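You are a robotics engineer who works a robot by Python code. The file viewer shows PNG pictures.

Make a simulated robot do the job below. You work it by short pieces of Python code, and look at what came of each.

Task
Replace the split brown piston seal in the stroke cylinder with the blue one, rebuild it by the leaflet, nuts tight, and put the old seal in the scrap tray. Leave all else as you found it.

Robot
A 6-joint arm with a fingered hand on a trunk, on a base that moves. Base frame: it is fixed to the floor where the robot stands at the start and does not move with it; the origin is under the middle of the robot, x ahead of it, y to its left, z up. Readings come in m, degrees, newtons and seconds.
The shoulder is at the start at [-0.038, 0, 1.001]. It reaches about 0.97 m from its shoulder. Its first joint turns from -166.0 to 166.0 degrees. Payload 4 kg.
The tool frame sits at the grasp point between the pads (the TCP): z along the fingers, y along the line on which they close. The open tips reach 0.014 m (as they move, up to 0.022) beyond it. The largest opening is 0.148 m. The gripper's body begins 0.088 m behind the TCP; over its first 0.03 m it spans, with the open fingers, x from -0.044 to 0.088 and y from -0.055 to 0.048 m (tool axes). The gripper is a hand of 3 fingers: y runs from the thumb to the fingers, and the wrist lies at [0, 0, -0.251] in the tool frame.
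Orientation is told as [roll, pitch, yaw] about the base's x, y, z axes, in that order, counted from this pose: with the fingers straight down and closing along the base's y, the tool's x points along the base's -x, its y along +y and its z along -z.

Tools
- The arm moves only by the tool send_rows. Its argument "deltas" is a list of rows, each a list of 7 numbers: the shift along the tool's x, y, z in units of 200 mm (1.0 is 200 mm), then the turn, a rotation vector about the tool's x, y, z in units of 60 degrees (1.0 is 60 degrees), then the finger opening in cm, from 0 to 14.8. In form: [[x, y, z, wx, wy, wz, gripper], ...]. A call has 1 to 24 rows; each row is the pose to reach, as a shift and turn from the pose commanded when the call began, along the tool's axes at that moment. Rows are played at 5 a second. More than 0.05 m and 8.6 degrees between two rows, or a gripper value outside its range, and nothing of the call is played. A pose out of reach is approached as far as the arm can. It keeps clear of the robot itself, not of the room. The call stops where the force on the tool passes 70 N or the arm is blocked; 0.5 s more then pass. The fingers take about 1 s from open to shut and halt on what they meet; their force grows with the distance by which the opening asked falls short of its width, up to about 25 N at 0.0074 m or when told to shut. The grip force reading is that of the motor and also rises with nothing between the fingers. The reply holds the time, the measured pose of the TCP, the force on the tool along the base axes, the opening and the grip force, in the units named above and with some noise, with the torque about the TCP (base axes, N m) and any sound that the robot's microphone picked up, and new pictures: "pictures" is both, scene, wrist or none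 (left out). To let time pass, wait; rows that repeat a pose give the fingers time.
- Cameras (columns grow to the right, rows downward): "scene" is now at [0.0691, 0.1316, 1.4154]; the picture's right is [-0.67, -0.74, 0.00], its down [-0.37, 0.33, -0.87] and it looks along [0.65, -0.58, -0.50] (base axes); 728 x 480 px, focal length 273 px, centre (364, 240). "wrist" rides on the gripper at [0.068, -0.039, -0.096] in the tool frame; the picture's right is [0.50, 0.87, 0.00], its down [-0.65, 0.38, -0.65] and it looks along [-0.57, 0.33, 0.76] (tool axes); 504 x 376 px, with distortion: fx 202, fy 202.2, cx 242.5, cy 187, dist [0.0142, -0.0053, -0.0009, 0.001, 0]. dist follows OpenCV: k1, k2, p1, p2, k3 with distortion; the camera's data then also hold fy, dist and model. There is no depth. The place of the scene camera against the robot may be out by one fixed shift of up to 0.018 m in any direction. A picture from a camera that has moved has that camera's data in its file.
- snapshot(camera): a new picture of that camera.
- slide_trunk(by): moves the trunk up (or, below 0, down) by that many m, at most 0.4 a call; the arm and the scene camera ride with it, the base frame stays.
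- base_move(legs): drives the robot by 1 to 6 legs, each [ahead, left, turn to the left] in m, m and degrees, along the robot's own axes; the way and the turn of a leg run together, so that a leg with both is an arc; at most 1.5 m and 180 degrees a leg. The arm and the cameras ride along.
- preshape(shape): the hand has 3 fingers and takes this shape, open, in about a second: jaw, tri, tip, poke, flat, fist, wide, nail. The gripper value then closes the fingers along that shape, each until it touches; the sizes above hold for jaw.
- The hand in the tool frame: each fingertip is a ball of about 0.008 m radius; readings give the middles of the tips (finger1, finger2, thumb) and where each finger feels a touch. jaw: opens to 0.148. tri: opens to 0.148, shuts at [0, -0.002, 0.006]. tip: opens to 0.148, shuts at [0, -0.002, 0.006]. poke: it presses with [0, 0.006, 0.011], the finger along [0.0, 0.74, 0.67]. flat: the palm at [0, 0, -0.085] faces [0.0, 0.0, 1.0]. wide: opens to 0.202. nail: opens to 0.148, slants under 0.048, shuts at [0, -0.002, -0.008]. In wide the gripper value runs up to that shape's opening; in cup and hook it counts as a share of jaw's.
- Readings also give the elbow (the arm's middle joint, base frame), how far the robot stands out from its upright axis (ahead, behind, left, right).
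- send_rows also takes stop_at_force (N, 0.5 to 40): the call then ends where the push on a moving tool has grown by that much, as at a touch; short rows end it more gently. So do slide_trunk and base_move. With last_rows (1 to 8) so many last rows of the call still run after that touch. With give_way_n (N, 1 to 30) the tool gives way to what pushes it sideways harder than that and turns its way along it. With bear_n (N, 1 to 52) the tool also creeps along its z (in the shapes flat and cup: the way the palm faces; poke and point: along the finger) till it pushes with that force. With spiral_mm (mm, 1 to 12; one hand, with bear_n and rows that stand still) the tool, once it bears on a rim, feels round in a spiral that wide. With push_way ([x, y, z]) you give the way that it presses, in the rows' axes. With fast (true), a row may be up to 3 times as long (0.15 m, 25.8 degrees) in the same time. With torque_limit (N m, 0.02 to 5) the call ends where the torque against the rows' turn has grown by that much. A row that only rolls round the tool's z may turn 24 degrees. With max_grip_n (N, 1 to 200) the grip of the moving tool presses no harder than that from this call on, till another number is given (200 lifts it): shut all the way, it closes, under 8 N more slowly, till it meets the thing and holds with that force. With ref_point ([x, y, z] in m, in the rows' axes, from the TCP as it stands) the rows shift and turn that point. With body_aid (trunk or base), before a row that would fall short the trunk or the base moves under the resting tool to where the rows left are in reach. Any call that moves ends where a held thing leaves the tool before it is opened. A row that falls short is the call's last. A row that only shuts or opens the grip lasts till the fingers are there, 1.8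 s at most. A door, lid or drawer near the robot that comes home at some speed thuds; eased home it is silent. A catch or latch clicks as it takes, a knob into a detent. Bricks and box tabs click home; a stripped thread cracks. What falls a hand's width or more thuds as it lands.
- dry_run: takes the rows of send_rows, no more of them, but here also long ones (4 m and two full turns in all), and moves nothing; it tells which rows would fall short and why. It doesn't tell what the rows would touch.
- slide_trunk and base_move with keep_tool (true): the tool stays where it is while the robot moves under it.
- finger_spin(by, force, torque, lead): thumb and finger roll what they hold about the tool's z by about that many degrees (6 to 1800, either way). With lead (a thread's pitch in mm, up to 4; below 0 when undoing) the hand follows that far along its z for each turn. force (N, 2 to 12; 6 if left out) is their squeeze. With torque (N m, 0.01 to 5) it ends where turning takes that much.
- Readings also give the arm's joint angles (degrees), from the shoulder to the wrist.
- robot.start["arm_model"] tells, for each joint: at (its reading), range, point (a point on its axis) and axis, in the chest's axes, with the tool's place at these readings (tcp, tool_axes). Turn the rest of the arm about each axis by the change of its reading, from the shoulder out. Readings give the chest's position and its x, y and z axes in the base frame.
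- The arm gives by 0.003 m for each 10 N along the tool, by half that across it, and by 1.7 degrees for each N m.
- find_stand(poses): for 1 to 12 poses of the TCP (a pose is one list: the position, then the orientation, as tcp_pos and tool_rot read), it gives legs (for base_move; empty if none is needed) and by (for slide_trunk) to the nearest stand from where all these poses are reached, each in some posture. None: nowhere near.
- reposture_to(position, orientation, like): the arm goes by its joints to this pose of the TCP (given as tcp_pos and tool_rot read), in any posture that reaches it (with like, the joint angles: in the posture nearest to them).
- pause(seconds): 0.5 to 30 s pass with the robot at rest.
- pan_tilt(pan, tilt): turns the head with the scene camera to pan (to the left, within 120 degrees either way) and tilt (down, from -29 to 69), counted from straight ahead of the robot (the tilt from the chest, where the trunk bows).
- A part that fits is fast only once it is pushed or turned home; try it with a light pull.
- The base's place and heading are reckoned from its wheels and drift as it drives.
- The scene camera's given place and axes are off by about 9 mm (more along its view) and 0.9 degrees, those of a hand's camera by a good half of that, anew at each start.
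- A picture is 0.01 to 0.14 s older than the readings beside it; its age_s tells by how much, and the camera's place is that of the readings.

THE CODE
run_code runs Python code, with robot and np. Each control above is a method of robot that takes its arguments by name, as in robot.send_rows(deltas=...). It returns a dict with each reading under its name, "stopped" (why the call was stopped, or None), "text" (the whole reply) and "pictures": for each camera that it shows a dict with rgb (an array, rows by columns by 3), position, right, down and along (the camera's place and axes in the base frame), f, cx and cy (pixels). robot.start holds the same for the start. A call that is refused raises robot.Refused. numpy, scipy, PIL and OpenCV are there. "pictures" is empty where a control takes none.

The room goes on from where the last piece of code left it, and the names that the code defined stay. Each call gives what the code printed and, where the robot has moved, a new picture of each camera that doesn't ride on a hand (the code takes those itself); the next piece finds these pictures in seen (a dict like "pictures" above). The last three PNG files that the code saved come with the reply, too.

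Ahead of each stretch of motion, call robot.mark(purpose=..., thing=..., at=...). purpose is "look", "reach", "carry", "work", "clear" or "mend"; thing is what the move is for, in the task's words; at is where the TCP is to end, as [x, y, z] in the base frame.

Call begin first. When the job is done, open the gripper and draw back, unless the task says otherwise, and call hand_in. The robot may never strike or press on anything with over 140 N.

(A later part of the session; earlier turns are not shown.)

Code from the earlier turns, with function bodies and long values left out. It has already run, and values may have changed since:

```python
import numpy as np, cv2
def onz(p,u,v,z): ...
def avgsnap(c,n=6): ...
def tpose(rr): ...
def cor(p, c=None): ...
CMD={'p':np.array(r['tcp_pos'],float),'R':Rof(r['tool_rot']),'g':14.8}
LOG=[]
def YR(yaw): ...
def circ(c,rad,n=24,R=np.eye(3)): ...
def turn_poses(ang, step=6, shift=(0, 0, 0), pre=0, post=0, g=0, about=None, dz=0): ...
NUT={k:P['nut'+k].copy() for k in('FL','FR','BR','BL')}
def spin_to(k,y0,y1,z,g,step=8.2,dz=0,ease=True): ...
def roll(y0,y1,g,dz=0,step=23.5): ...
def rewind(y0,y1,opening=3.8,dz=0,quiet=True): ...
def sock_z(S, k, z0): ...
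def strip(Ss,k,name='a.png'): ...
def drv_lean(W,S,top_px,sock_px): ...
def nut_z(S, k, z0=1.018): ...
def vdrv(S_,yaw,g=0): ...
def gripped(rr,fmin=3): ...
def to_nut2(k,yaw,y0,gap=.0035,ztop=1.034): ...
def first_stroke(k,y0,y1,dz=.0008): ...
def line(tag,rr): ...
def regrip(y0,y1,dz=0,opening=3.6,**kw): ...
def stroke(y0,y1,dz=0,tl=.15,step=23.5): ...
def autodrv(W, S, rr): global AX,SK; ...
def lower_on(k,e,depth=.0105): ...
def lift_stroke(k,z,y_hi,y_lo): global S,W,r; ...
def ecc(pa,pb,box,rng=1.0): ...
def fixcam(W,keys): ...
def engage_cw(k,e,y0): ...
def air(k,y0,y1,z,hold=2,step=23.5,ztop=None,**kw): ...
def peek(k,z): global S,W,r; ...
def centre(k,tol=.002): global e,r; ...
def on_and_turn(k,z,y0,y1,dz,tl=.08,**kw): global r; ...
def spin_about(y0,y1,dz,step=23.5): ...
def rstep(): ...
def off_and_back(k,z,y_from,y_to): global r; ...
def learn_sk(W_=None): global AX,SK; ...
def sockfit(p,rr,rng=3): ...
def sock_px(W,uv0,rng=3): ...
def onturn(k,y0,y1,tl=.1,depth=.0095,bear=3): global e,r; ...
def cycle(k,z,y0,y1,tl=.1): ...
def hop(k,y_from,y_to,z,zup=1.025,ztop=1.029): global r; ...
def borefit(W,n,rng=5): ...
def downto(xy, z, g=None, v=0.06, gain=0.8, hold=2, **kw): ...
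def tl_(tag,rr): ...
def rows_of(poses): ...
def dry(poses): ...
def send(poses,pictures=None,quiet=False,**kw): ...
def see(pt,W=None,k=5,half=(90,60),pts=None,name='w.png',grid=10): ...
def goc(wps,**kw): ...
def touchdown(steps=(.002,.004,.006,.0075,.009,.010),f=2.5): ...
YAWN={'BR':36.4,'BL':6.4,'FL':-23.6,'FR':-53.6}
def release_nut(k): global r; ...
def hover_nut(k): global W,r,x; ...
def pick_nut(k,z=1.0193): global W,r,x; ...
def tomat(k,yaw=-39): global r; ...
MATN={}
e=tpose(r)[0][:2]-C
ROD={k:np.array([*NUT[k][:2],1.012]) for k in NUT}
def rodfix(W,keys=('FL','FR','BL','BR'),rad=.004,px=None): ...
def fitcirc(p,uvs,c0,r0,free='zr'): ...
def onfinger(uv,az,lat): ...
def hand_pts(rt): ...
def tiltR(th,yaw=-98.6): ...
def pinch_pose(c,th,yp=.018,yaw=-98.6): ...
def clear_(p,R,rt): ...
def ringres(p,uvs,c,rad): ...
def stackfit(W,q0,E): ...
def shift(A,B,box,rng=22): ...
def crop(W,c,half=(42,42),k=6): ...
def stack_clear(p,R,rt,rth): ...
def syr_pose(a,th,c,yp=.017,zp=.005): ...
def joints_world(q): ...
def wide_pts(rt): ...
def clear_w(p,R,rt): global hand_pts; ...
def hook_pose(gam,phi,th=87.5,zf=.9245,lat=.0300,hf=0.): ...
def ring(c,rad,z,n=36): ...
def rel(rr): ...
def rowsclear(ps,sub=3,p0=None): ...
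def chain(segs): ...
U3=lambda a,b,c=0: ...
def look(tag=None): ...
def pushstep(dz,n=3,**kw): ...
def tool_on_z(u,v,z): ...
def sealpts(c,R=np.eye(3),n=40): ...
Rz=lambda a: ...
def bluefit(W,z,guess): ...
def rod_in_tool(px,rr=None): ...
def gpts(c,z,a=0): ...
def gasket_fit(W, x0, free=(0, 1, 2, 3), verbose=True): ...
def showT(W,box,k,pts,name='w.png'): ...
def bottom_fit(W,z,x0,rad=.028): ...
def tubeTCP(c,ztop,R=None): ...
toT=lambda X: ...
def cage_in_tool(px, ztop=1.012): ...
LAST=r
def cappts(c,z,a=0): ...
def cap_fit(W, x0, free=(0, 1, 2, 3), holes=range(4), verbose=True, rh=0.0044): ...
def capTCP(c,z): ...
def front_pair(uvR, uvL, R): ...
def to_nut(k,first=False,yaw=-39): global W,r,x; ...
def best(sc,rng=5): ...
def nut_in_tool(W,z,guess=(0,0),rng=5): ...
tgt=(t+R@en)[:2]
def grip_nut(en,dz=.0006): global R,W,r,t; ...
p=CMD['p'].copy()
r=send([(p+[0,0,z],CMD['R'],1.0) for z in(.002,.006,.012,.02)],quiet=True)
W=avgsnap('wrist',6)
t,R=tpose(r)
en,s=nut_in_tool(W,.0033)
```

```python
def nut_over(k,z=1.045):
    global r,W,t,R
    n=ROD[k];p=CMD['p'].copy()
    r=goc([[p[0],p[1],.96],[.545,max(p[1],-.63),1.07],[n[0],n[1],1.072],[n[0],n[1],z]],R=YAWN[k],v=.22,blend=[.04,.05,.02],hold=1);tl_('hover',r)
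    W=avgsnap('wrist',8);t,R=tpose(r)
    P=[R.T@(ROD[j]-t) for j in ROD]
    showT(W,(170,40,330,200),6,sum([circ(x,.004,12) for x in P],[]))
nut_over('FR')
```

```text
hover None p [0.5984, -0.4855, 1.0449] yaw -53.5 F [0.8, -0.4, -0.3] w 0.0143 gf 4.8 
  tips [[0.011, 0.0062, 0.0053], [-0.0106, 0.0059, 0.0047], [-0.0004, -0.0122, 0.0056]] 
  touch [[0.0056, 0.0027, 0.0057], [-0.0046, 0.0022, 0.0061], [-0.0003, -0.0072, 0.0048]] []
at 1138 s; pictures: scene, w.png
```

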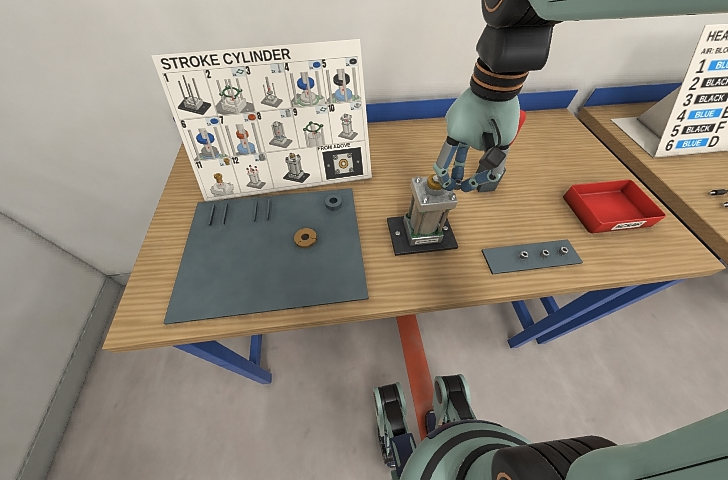

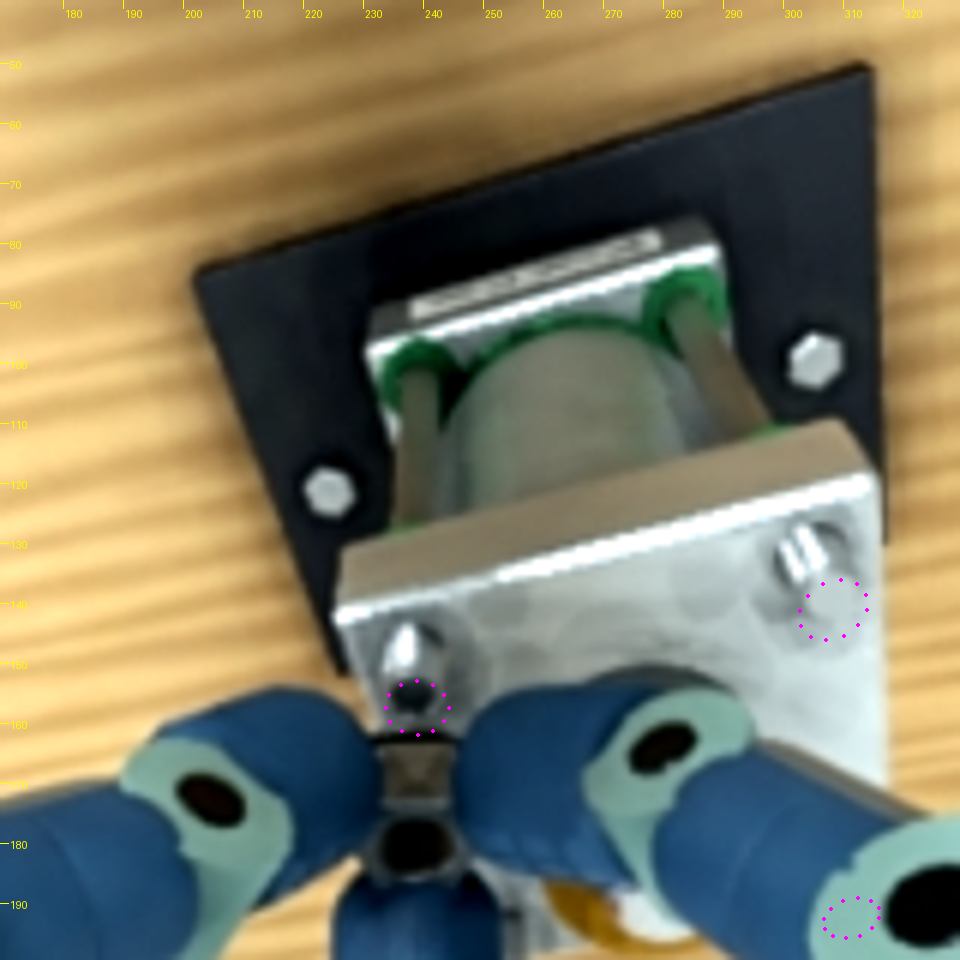

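```python
W=avgsnap('wrist',12);t,R=tpose(r)
en,s=nut_in_tool(W,.0040);print(en,s)
P=[R.T@(ROD[j]-t) for j in ROD];print(np.round(P,4))
showT(W,(215,135,265,195),16,None)
showT(W,(285,115,325,155),16,None,name='a.png')
```

```text
[ 0.0002 -0.0002  0.004 ] 3.985941897023404
[[ 0.0358  0.0369  0.0328]
 [-0.0007  0.0003  0.0329]
 [-0.0373  0.0369  0.0328]
 [-0.0008  0.0734  0.0328]]
at 1138 s; pictures: w.png, a.png
```

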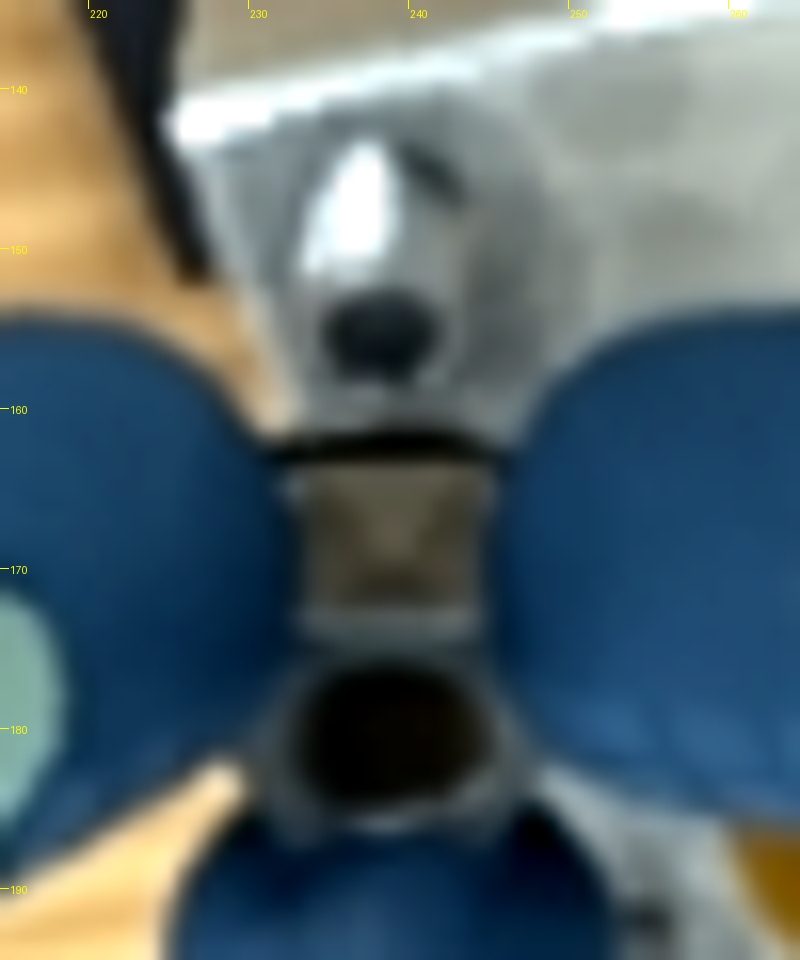

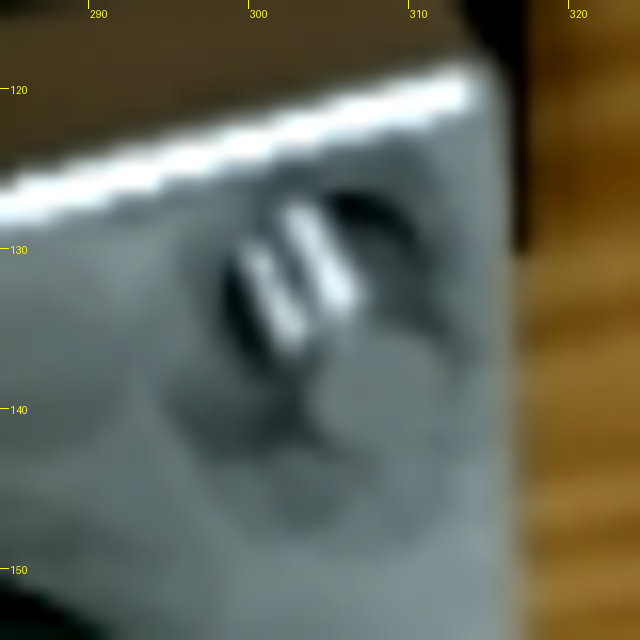

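```python
for z in (1.012,1.011,1.010):
    print(z,tool_on_z(238.2,155.3,t[2]-z).round(4),tool_on_z(308.3,139,t[2]-z).round(4))
print(tool_on_z(238.5,143.0,t[2]-1.0005))
# same with the corrected camera in base frame
print(onz(cor(W),238.2,155.3,1.012),t)
x=tool_on_z(238.2,155.3,t[2]-1.012)
showT(W,(215,135,265,195),16,circ(x,.0028,12)+circ(x+[0,0,.0115],.0045,16)+circ(np.array([.0005,-.0002,.0158]),.0075,16)+circ(np.array([.0005,-.0002,.0033]),.0039,12))
for l in LOG:
    pass
print(len(LOG))
```

```text
1.012 [ 0.0007 -0.0012  0.0329] [0.0371 0.0356 0.0329]
1.011 [ 0.0002 -0.0009  0.0339] [0.0369 0.0362 0.0339]
1.01 [-0.0004 -0.0006  0.0349] [0.0366 0.0368 0.0349]
[ 0.0043 -0.003   0.0444]
[ 0.5991 -0.4859  1.012 ] [ 0.5984 -0.4855  1.0449]
371
at 1138 s; pictures: w.png
```

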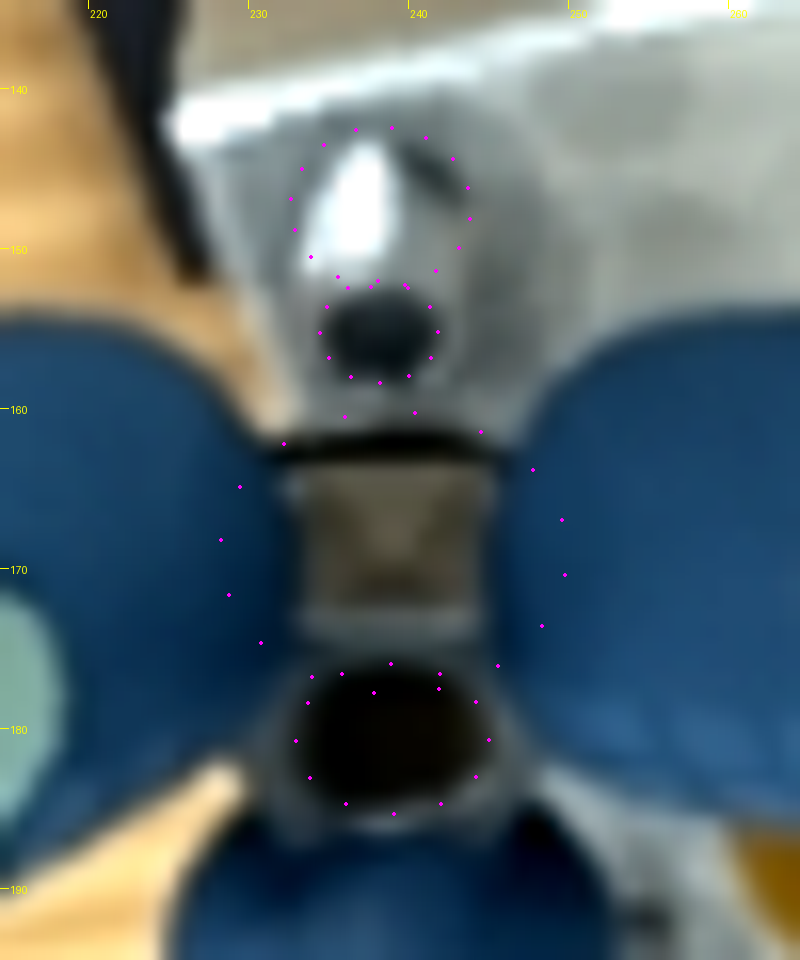

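```python
NT=np.array([.0004,-.0001,.0033])
d=R@np.r_[(x-NT)[:2],0];print(d)
r=downto(t[:2]+d[:2],1.0305,gain=.7,hold=1,v=.04,stop_at_force=2);tl_('down',r)
W=avgsnap('wrist',10);t1=t.copy();R1=R.copy();t,R=tpose(r)
xr=R.T@(t1+R1@x-t);xf=R.T@(t1+R1@np.array([.0371,.0356,.0329])-t);print(xr,xf)
showT(W,(210,125,335,195),8,circ(xr+[0,0,.0115],.0045,16)+circ(xf,.0028,12)+circ(xf+[0,0,.0115],.0045,16))
```

```text
[-0.0011 -0.0004  0.    ]
down None p [0.5987, -0.4845, 1.0305] yaw -53.5 F [0.7, -0.1, -0.4] w 0.0146 gf 5.1 
  tips [[0.0111, 0.0056, 0.0046], [-0.0097, 0.0052, 0.005], [-0.0004, -0.0122, 0.0056]] 
  touch [[0.0068, 0.0025, 0.0047], [-0.0045, 0.0032, 0.0048], [-0.0006, -0.0076, 0.0047]] []
[ 0.0001 -0.0021  0.0185] [0.0365 0.0347 0.0185]
at 1139 s; pictures: scene, w.png
```

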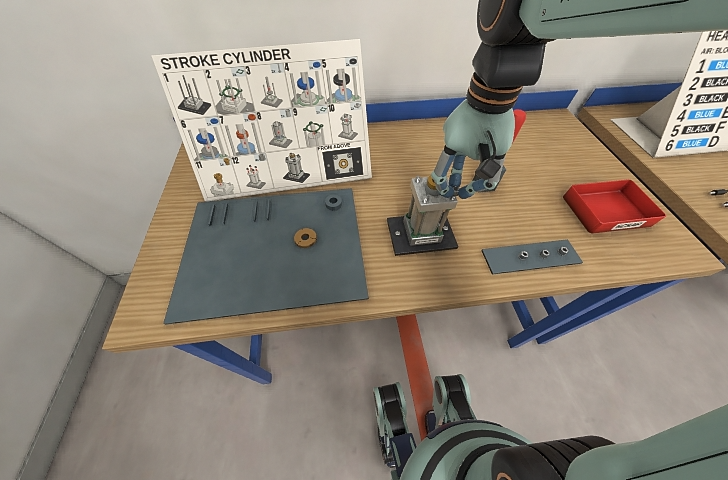

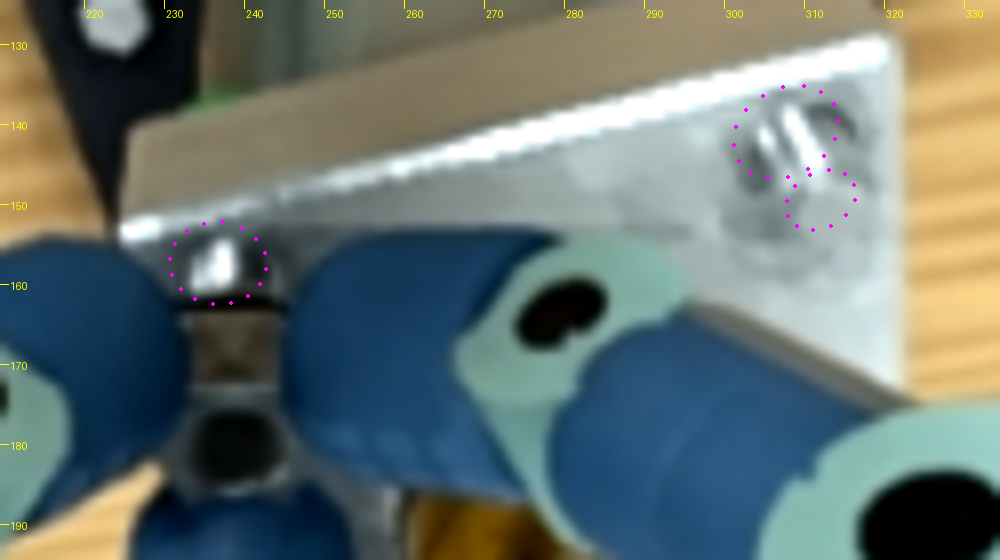

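```python
a1=tool_on_z(225.3,142.0,.0444);a2=tool_on_z(224.8,153.9,.0300);b1=tool_on_z(313.3,119.8,.0444);b2=tool_on_z(319.5,130.6,.0300)
print(a2-a1,b2-b1, x+((a2-a1)+(b2-b1))/2)
en,s=nut_in_tool(W,.0033);print(en,s)
showT(W,(215,135,265,195),16,None)
showT(W,(290,120,330,165),16,None,name='a.png')
```

```text
[-0.0015  0.0012 -0.0144] [-0.001   0.0013 -0.0144] [-0.0005  0.0001  0.0185]
[ 0.0008 -0.0005  0.0033] 3.854545108260384
at 1139 s; pictures: w.png, a.png
```

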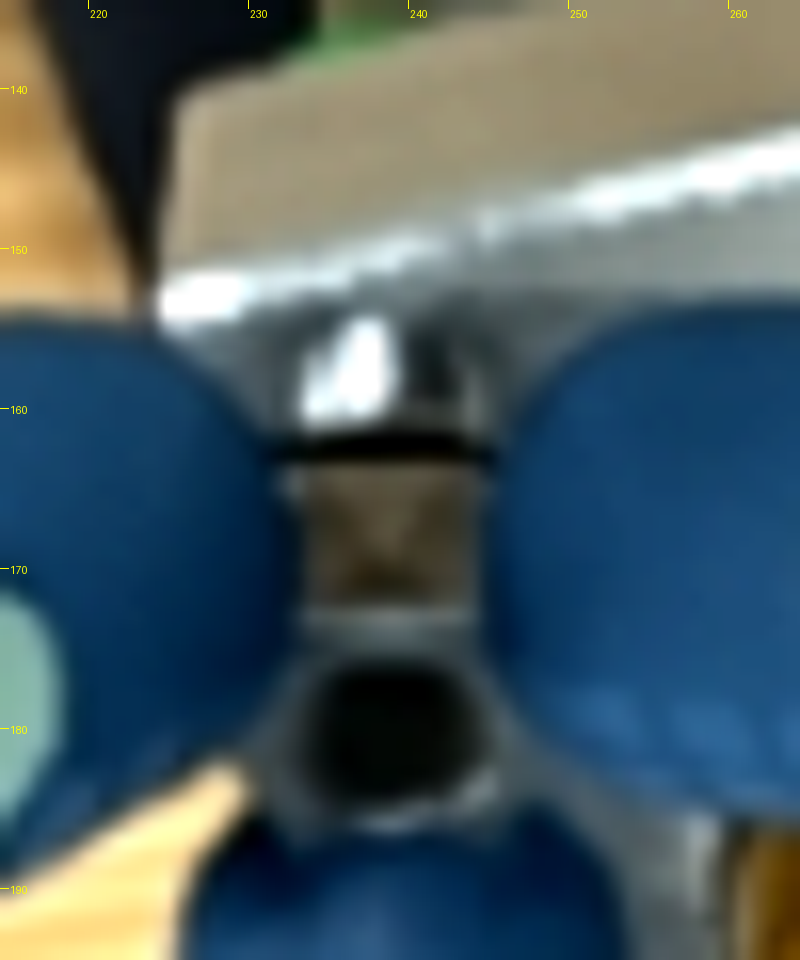

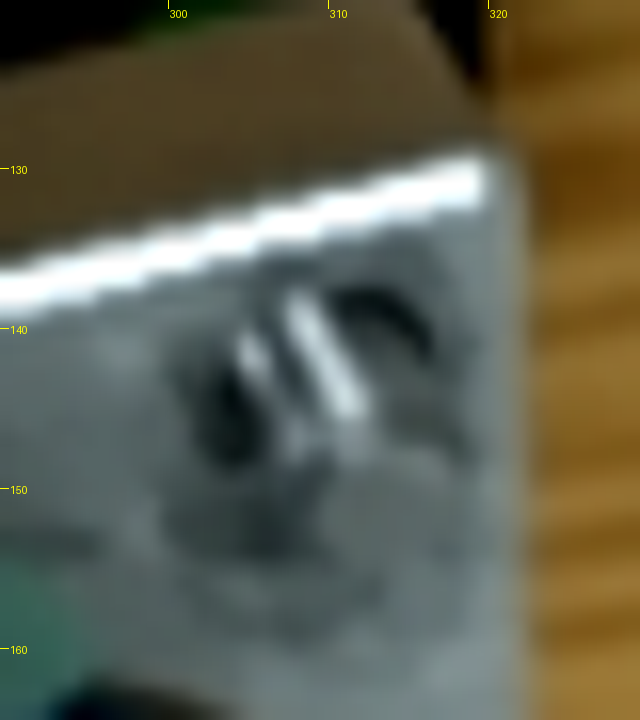

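```python
d=R@np.array([-.001,.0004,0]);p=CMD['p']+d*.5
r=send([(p-[0,0,z],CMD['R'],1.0) for z in(.0008,.002,.0035,.005,.0065,.008,.009,.010)],stop_at_force=2,quiet=True);tl_('on',r)
W=avgsnap('wrist',10);t,R=tpose(r);en,s=nut_in_tool(W,.0033);print(en,s,CMD['p'])
showT(W,(210,125,335,205),8,None)
```

```text
on stopped in row 8: the force on the tool changed by as much as was asked; the commanded pose now lies on the row's line, as far along as the tool got p [0.5988, -0.4862, 1.0216] yaw -53.6 F [-0.4, 0.3, 1.1] w 0.0145 gf 5.0 
  tips [[0.0111, 0.0056, 0.0046], [-0.0097, 0.0052, 0.005], [-0.0004, -0.0122, 0.0056]] 
  touch [[0.0056, 0.0031, 0.0045], [-0.0048, 0.0023, 0.0049], [-0.0007, -0.0072, 0.0044]] []
[ 0.0008 -0.0005  0.0033] 4.4520242175105595 [ 0.5987 -0.4865  1.0216]
at 1141 s; pictures: scene, w.png
```

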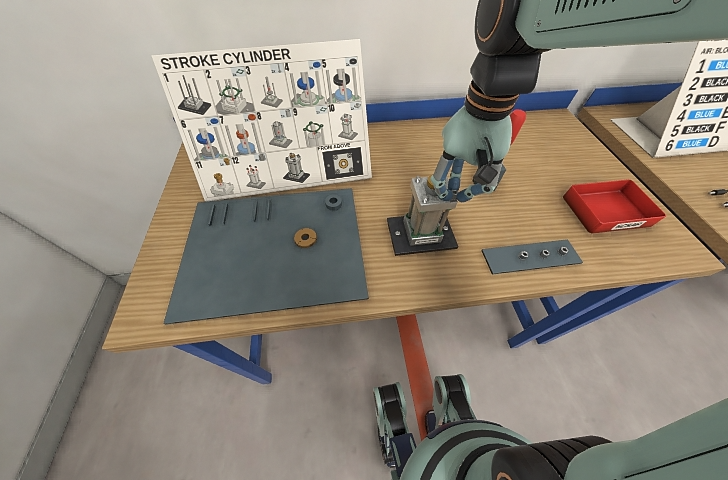

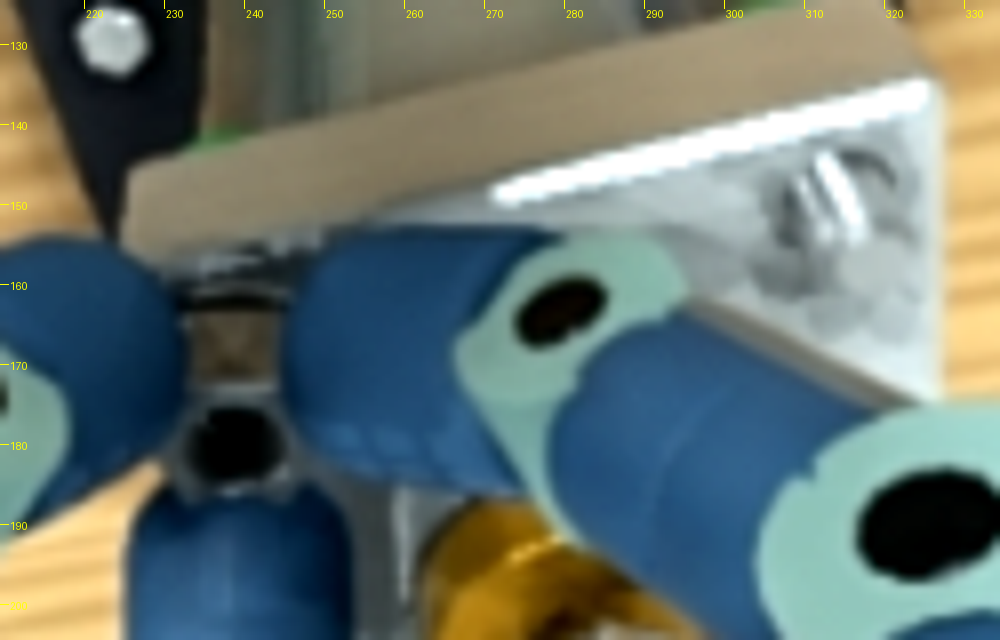

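```python
robot.mark(purpose='work',thing='nut on the front right tie rod: run it down',at=[ROD['FR'][0],ROD['FR'][1],1.017])
r=robot.finger_spin(by=20,force=5,torque=.05,lead=1.25);LAST=r;print(r['text'])
W=avgsnap('wrist',8);t,R=tpose(r);en,s=nut_in_tool(W,t[2]-1.0183);print(en,s)
showT(W,(190,125,315,225),8,None)
```

```text
time_s: 1146.5
tcp_pos: [0.5988, -0.4863, 1.0217]
tool_rot: [-0.1, 0.0, -73.6]
wrist_force: [-0.1, 0.4, 0.1]
mean force: [-0.42, -0.05, -0.03]
wrist_torque: [0.0, -0.04, -0.02]
width: 0.0212
finger_force: 0.1
shape: tip
fingertips: [[0.0152, 0.007, 0.0045], [-0.0145, 0.0083, 0.0051], [-0.0003, -0.0169, 0.0045]]
joint angles: [1.5, -4.5, 0.0, 105.6, 0.2, 67.7, -26.3]
elbow: [0.2726, -0.4289, 1.3664]
trunk travel left (down, up): [-0.15, 0.167]
robot x, y, heading: [0.2246, -0.4209, -8.2]
stands out: [0.432, 0.316, 0.344, 0.26]
chest position: [0.1598, -0.4112, 1.0073]
chest axes: [[0.9702, -0.1423, -0.196], [0.1451, 0.9894, 0.0], [0.194, -0.0284, 0.9806]]
head pan, tilt: [-8.1, 55.0]
fingers rolled: 20.0
strokes: 1
[ 0.0007 -0.0007  0.0034] 5.883083360193109
at 1146 s; pictures: scene, w.png
```

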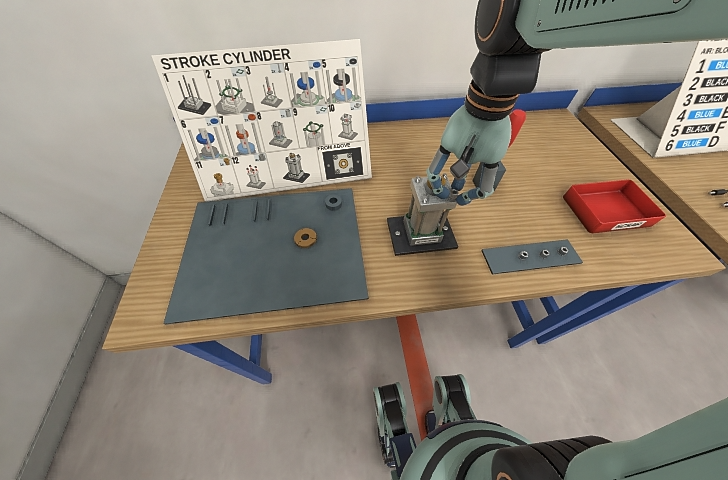

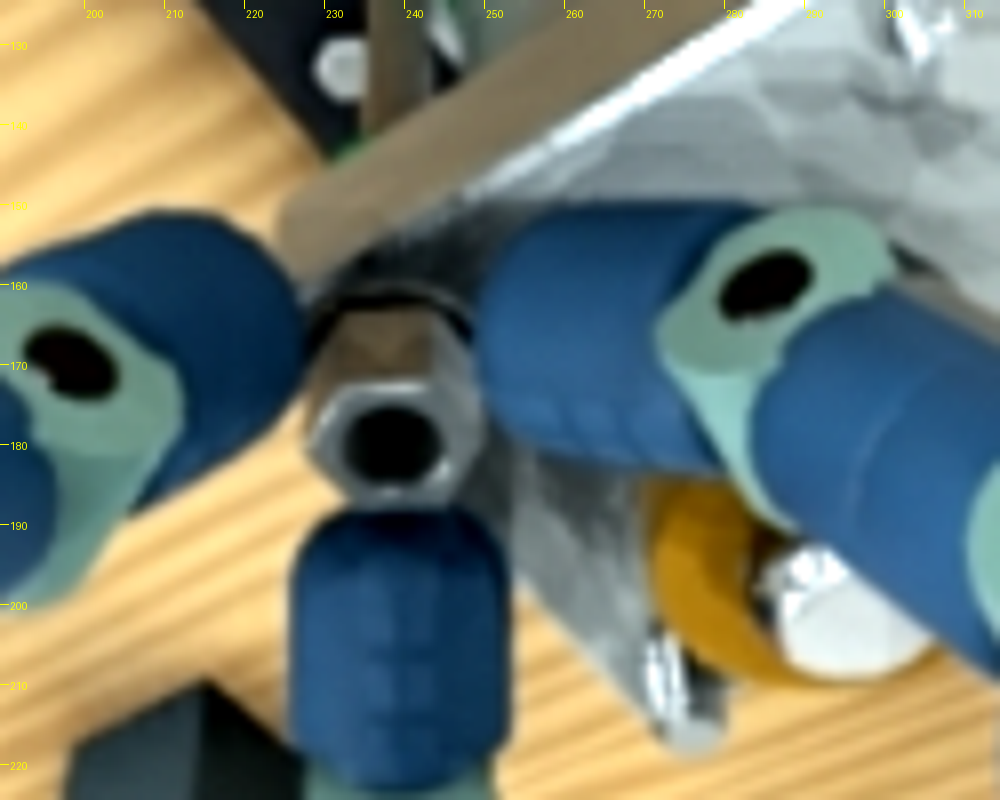

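```python
CMD['R']=YR(-73.6);CMD['g']=2.1
def to_nut2(k,yaw=-39):
    global r,W,t,R,en
    n=MATN[k];robot.mark(purpose='reach',thing='nut on the small mat',at=[float(n[0]),float(n[1]),.88]);p=CMD['p'].copy()
    r=goc([[p[0],p[1],1.068],[.55,min(p[1],-.50),1.068],[*n[:2],.98],[*n[:2],.90]],R=yaw,g=2.8,v=.22,blend=[.018,.04,.05],rspan=(.15,.8),gspan=(.12,.5),hold=1)
    tl_('hover',r);W=avgsnap('wrist',6);t,R=tpose(r);en,s=nut_in_tool(W,t[2]-.878);print(en,s);showT(W,(190,120,290,205),8,circ(en,.0039,12))
to_nut2('FL')
```

```text
hover None p [0.5072, -0.6474, 0.9019] yaw -39.1 F [0.3, 0.1, -0.8] w 0.0274 gf 0.0 
  tips [[0.0188, 0.0111, 0.0055], [-0.0192, 0.0113, 0.0059], [-0.0002, -0.0221, 0.006]] 
  touch None []
[-0.0004  0.0021  0.0239] 6.761758349780859
at 1149 s; pictures: scene, w.png
```

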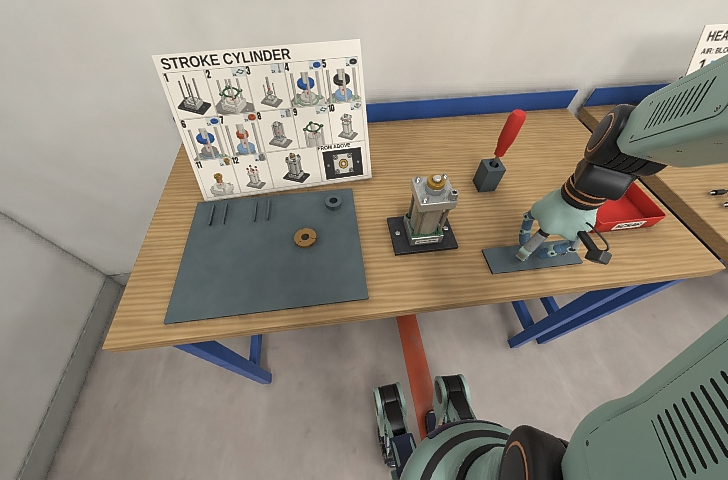

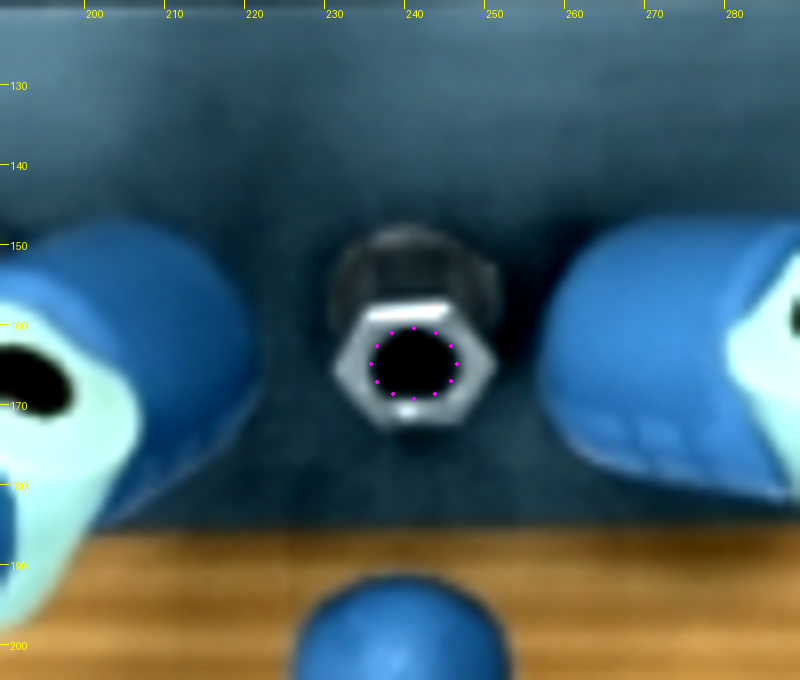

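```python
def take_nut(k,zd=.8818):
    global r,W,t,R,en,NT
    tgt=(t+R@en)[:2]
    r=downto(tgt,zd,gain=.55,hold=1,v=.05,stop_at_force=3);tl_('down',r)
    W=avgsnap('wrist',6);t,R=tpose(r);en,s=nut_in_tool(W,t[2]-.878);print(en,s);assert np.hypot(*en[:2])<.003 and s>3
    p=CMD['p']+np.r_[(R@en)[:2]*.5,0]
    r=send([(p,CMD['R'],2.2),(p-[0,0,.0003],CMD['R'],1.6)]+[(p-[0,0,.0006],CMD['R'],1.0)]*2,max_grip_n=5,quiet=True);tl_('close',r)
    W=avgsnap('wrist',6);t,R=tpose(r);NT,s=nut_in_tool(W,t[2]-.878);print(NT,s)
    showT(W,(195,135,295,220),8,circ(NT,.0039,12))
take_nut('FL')
```

```text
down None p [0.5092, -0.644, 0.8819] yaw -39.1 F [-0.1, -0.1, -0.1] w 0.0274 gf 0.1 
  tips [[0.0188, 0.0111, 0.0055], [-0.0192, 0.0113, 0.0059], [-0.0002, -0.0221, 0.006]] 
  touch None []
[-0.0001 -0.0002  0.0039] 7.124034545351155
close None p [0.508, -0.6457, 0.8805] yaw -39.1 F [0.2, -0.2, 0.1] w 0.0182 gf 5.2 
  tips [[0.0115, 0.0069, 0.0045], [-0.0106, 0.0057, 0.0042], [-0.0001, -0.014, 0.0038]] 
  touch [[0.0055, 0.0022, 0.0045], [-0.0049, 0.003, 0.0037], [0.0003, -0.0062, 0.0044]] []
[ 0.0006 -0.001   0.0025] 5.5420162357318405
at 1152 s; pictures: scene, w.png
```

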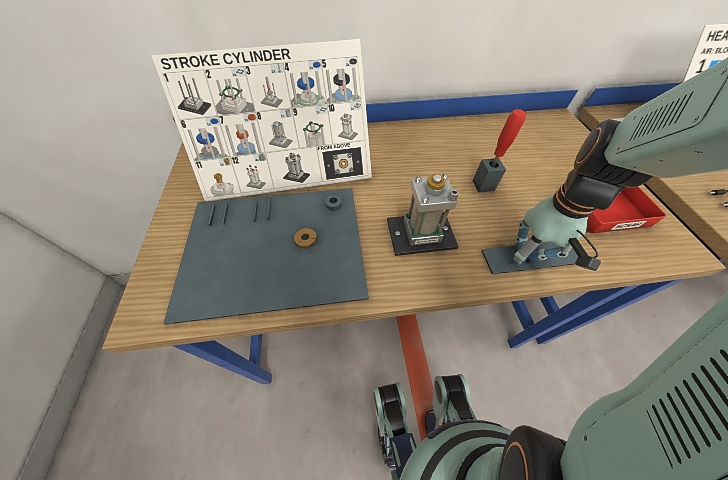

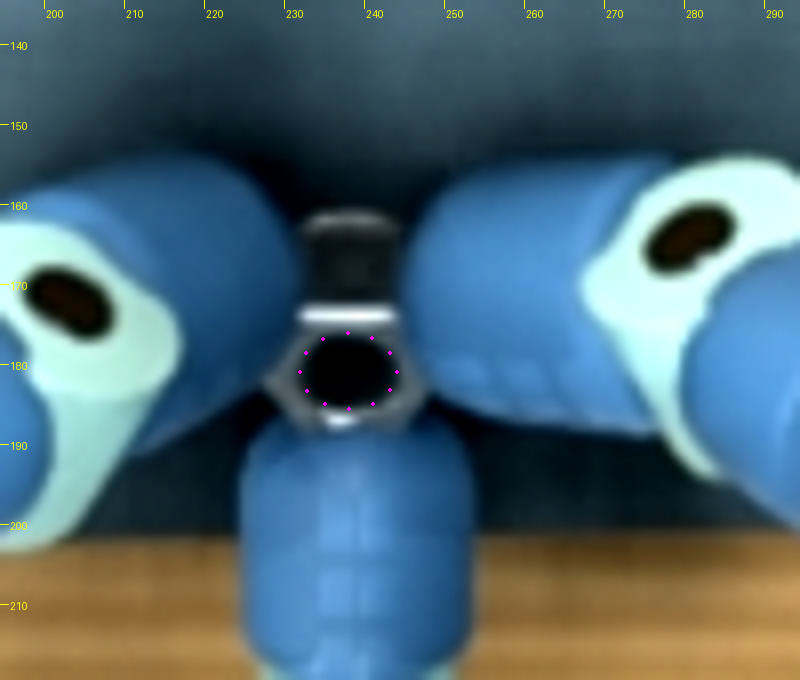

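```python
def nut_over(k,z=1.044,dy=10):
    global r,W,t,R,NT
    n=ROD[k];p=CMD['p'].copy();robot.mark(purpose='carry',thing='nut, onto the '+{'FL':'front left','BL':'back left','BR':'back right'}[k]+' tie rod',at=[n[0],n[1],1.021])
    r=goc([[p[0],p[1],.96],[.545,max(p[1],-.63),1.07],[n[0],n[1],1.072],[n[0],n[1],z]],R=YAWN[k]+dy,v=.2,blend=[.04,.05,.02],rspan=(.12,.85),hold=1);tl_('hover',r)
    W=avgsnap('wrist',10);t,R=tpose(r);NT,s=nut_in_tool(W,NT[2]);print(NT,s)
    P=[R.T@(ROD[j]-t) for j in ROD]
    showT(W,(150,60,330,210),5,sum([circ(x,.004,12) for x in P],[]),name='a.png');showT(W,(215,135,265,195),16,None)
nut_over('FL')
```

```text
hover None p [0.607, -0.4343, 1.0451] yaw -13.8 F [0.0, -0.3, 0.2] w 0.0178 gf 4.9 
  tips [[0.0115, 0.0069, 0.0045], [-0.0101, 0.0063, 0.0036], [-0.0001, -0.014, 0.0038]] 
  touch [[0.0051, 0.0022, 0.0043], [-0.0054, 0.0031, 0.0039], [0.0007, -0.0075, 0.0043]] []
[ 0.0011 -0.0011  0.0025] 4.059735847249335
at 1156 s; pictures: scene, a.png, w.png
```

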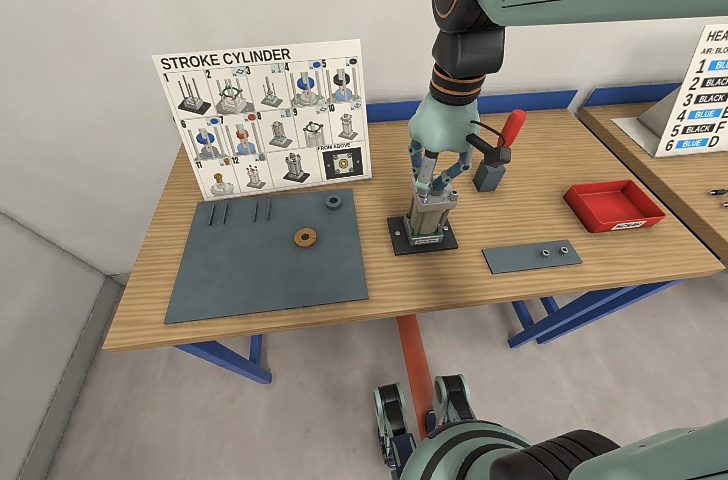

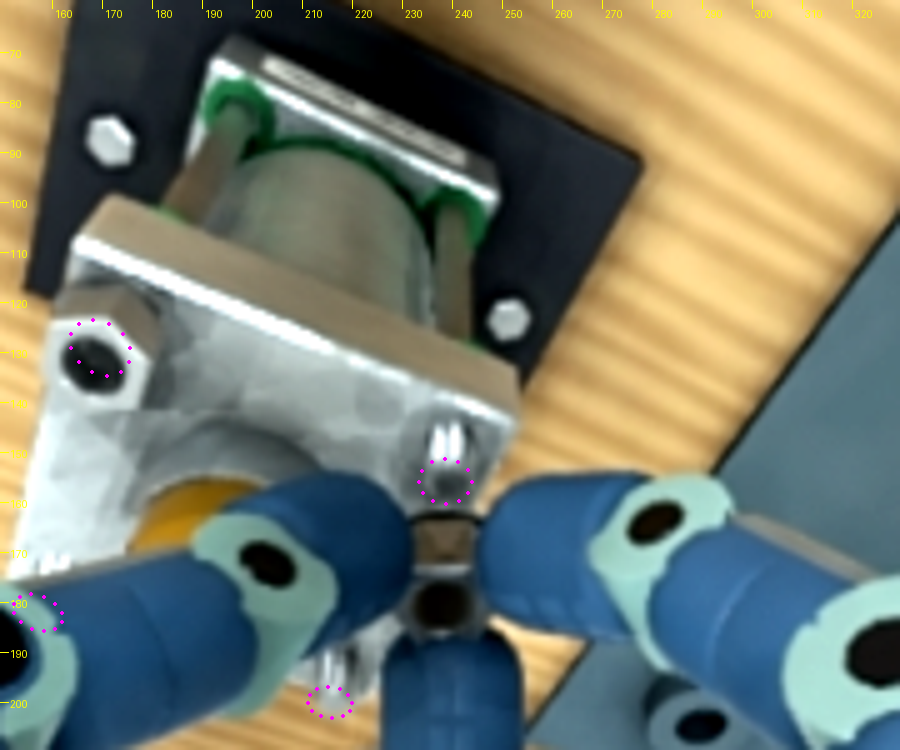

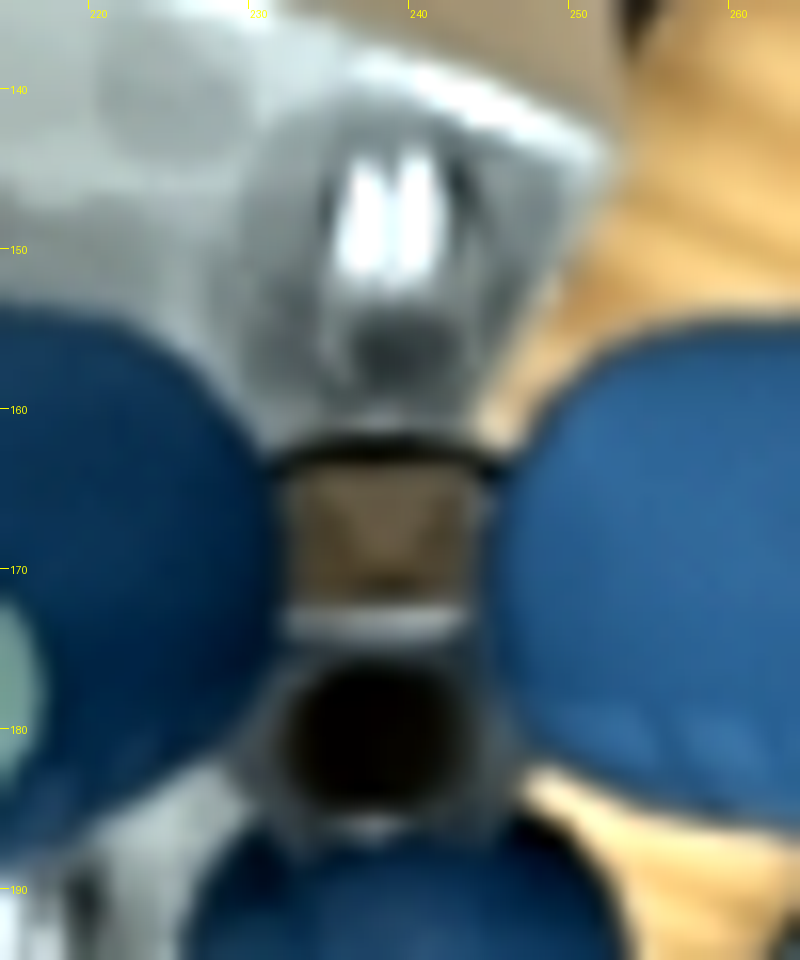

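```python
def ref_in_tool(W,j,t,R,z=1.0184):
    c=R.T@(np.r_[ROD[j][:2],z]-t);return nut_in_tool(W,c[2],guess=c[:2])
def lower1(rod_px,nut_px,j):
    global r,W,t,R,NT,xrod,e
    NT=tool_on_z(*nut_px,NT[2]);x0=tool_on_z(*rod_px,t[2]-1.012);q0,s0=ref_in_tool(W,j,t,R) if j else (None,0);print('rod',x0,'nut',NT,'ref',q0,s0)
    d=R@np.r_[(x0-NT)[:2],0]
    r=downto(t[:2]+d[:2],1.012+.0125+NT[2]+.0028,gain=.6,hold=1,v=.04,stop_at_force=2);tl_('down',r)
    W=avgsnap('wrist',10);t,R=tpose(r);q1,s1=ref_in_tool(W,j,t,R);xrod=x0+q1-q0;e=xrod-NT;print('rod',xrod,'e',e,s1)
    showT(W,(140,110,340,210),5,circ(xrod+[0,0,.0115],.0045,16)+circ(q1,.0039,12))
lower1((239.6,156.7),(238.2,180.8),'FR')
```

```text
rod [0.     0.0004 0.0331] nut [ 0.0008 -0.001   0.0025] ref [-0.0036 -0.0515  0.0265] 7.986856116510647
down None p [0.6058, -0.4329, 1.0296] yaw -13.8 F [0.2, -0.2, 0.9] w 0.0178 gf 5.1 
  tips [[0.0111, 0.0057, 0.0047], [-0.0114, 0.0058, 0.004], [-0.0001, -0.014, 0.0038]] 
  touch [[0.0053, 0.0028, 0.0042], [-0.0049, 0.0022, 0.0035], [-0.0006, -0.0083, 0.0045]] []
rod [ 0.0007 -0.0002  0.0176] e [-0.      0.0008  0.0151] 8.104401362288087
at 1157 s; pictures: scene, w.png
```

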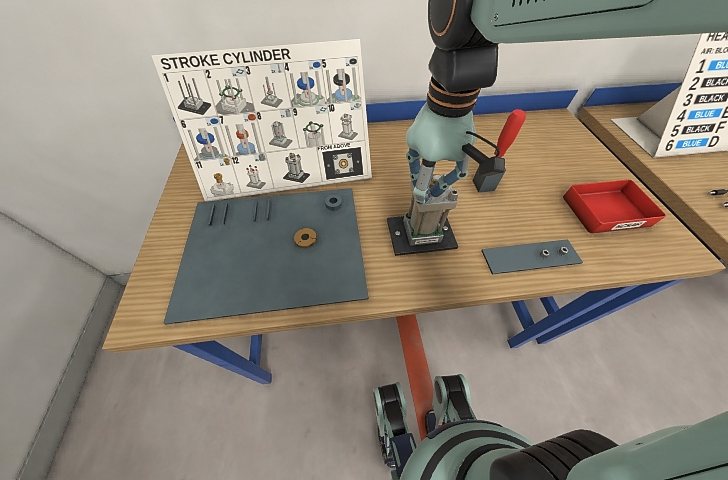

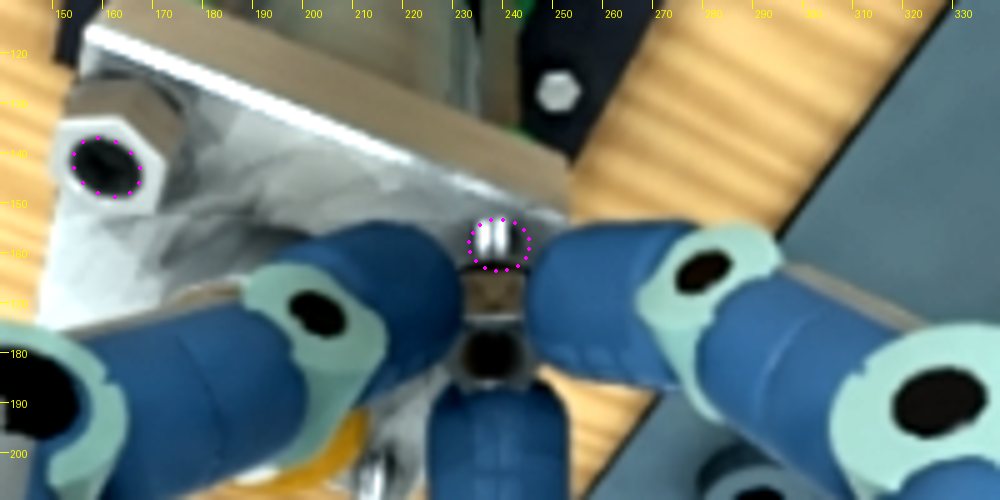

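```python
def lower2(gain=.3):
    global r,W,t,R
    p=CMD['p']+R@np.r_[e[:2],0]*gain
    r=send([(p-[0,0,z],CMD['R'],1.0) for z in(.0008,.002,.0035,.005,.0065,.008,.009,.010)],stop_at_force=2,quiet=True);tl_('on',r)
    W=avgsnap('wrist',8);t,R=tpose(r);print('nut top',t[2]-NT[2],nut_in_tool(W,NT[2]))
    showT(W,(140,110,340,210),5,None)
lower2()
```

```text
on stopped in row 8: the force on the tool changed by as much as was asked; the commanded pose now lies on the row's line, as far along as the tool got p [0.6061, -0.4343, 1.0204] yaw -13.8 F [-2.3, 0.1, -0.2] w 0.0178 gf 4.9 
  tips [[0.0111, 0.0057, 0.0047], [-0.0114, 0.0058, 0.004], [0.0005, -0.0136, 0.0053]] 
  touch [[0.0062, 0.0024, 0.0042], [-0.0047, 0.0022, 0.0042], [0.0, -0.0082, 0.0052]] []
nut top 1.0179 (array([ 0.0015, -0.0012,  0.0025]), np.float64(4.589329920296044))
at 1159 s; pictures: scene, w.png
```

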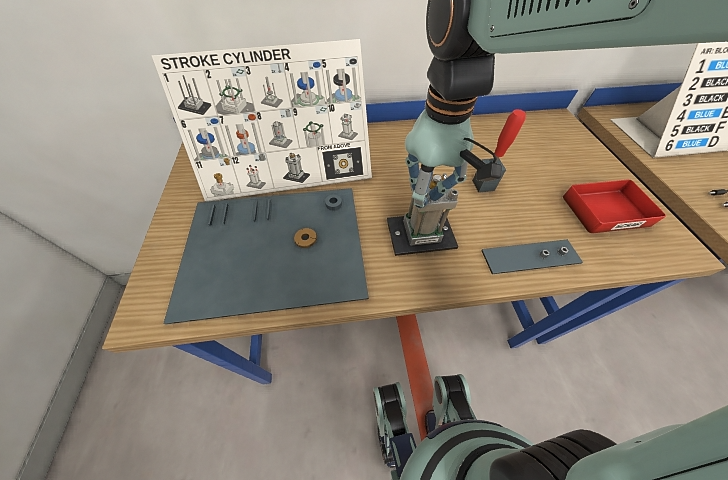

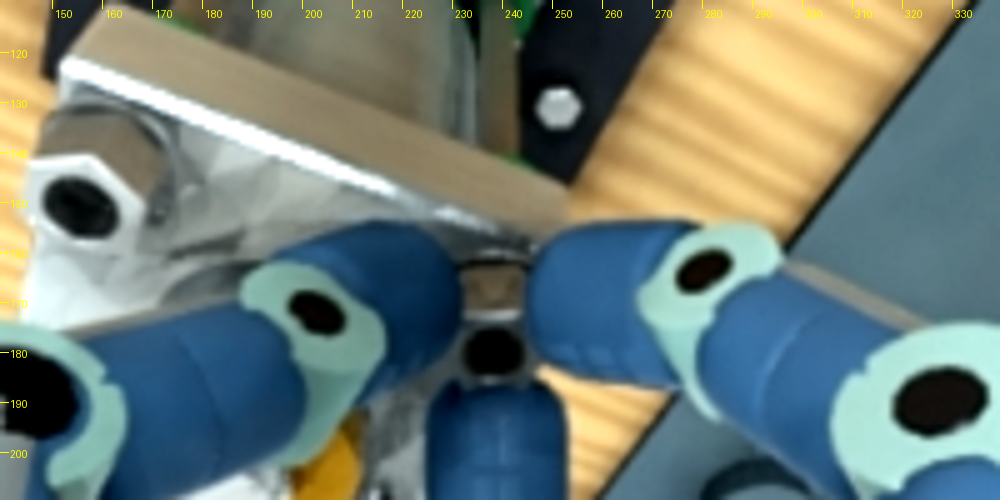

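```python
def start_nut(k,ang=-28):
    global r,W,t,R
    robot.mark(purpose='work',thing='nut on the tie rod: start it by hand',at=[ROD[k][0],ROD[k][1],1.02])
    F=np.array(LAST['wrist_force']);sh=np.r_[F[:2]*.00015,0]
    r=send(turn_poses(ang,step=7,shift=sh,g=1.0,about=NT,dz=-.0005,post=0),torque_limit=.08,quiet=True);tl_('start',r)
    robot.mark(purpose='clear',thing='nut on the tie rod',at=[ROD[k][0],ROD[k][1],1.06])
    p=CMD['p'].copy();r=send([(p,CMD['R'],1.6),(p+[0,0,.0005],CMD['R'],2.3),(p+[0,0,.002],CMD['R'],2.3),(p+[0,0,.006],CMD['R'],2.3)],quiet=True);tl_('open',r)
    W=avgsnap('wrist',8);t,R=tpose(r);showT(W,(140,110,340,210),5,None)
start_nut('FL')
```

```text
start None p [0.6062, -0.4345, 1.0204] yaw -41.5 F [-0.8, 1.6, 0.5] w 0.0166 gf 3.3 
  tips [[0.0107, 0.006, 0.0056], [-0.0114, 0.0058, 0.004], [-0.0005, -0.0146, 0.0046]] 
  touch [[0.005, 0.0032, 0.0044], [-0.0058, 0.0026, 0.0038], [0.0007, -0.0082, 0.0055]] []
open None p [0.6067, -0.434, 1.0264] yaw -41.3 F [-0.5, 0.3, 0.7] w 0.0231 gf 0.1 
  tips [[0.0162, 0.0089, 0.0066], [-0.0167, 0.0081, 0.0061], [0.0, -0.0196, 0.0057]] 
  touch None []
at 1162 s; pictures: scene, w.png
```

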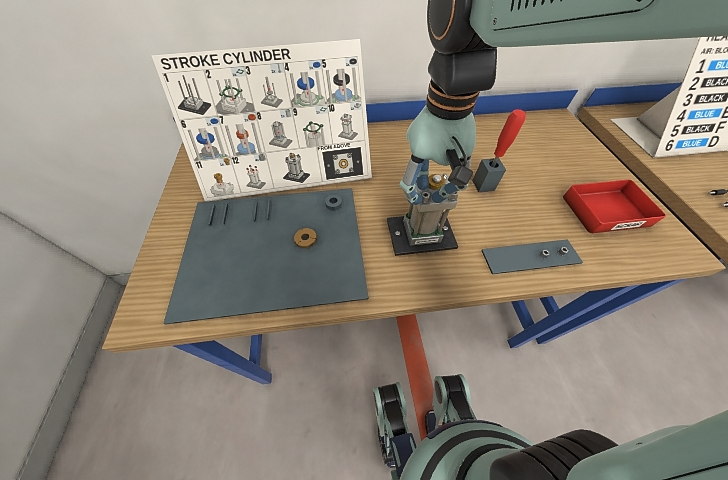

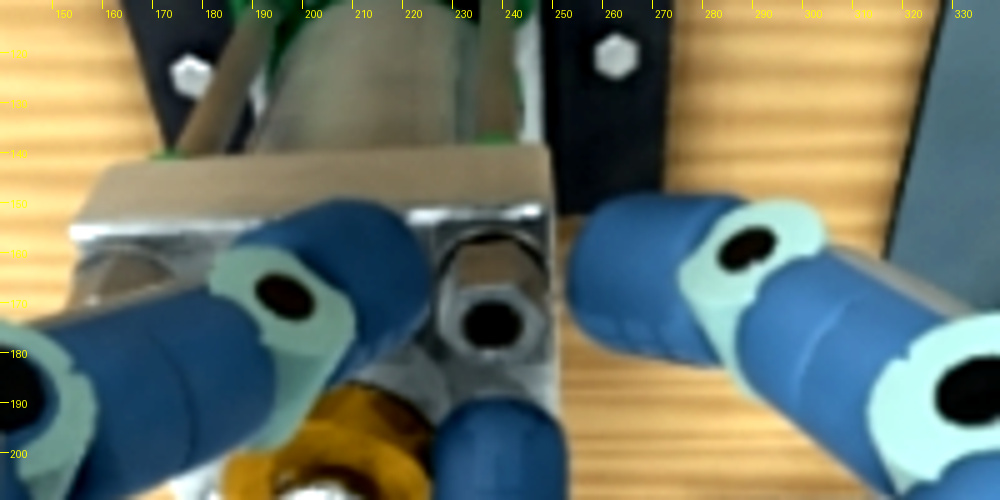

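```python
to_nut2('BL')
```

```text
hover None p [0.4983, -0.6918, 0.9004] yaw -39.3 F [0.9, 0.1, 1.1] w 0.0287 gf 0.1 
  tips [[0.0188, 0.011, 0.0056], [-0.0176, 0.0113, 0.006], [0.0004, -0.0222, 0.0062]] 
  touch None []
[-0.0008  0.0007  0.0224] 6.850385489001333
at 1165 s; pictures: scene, w.png
```

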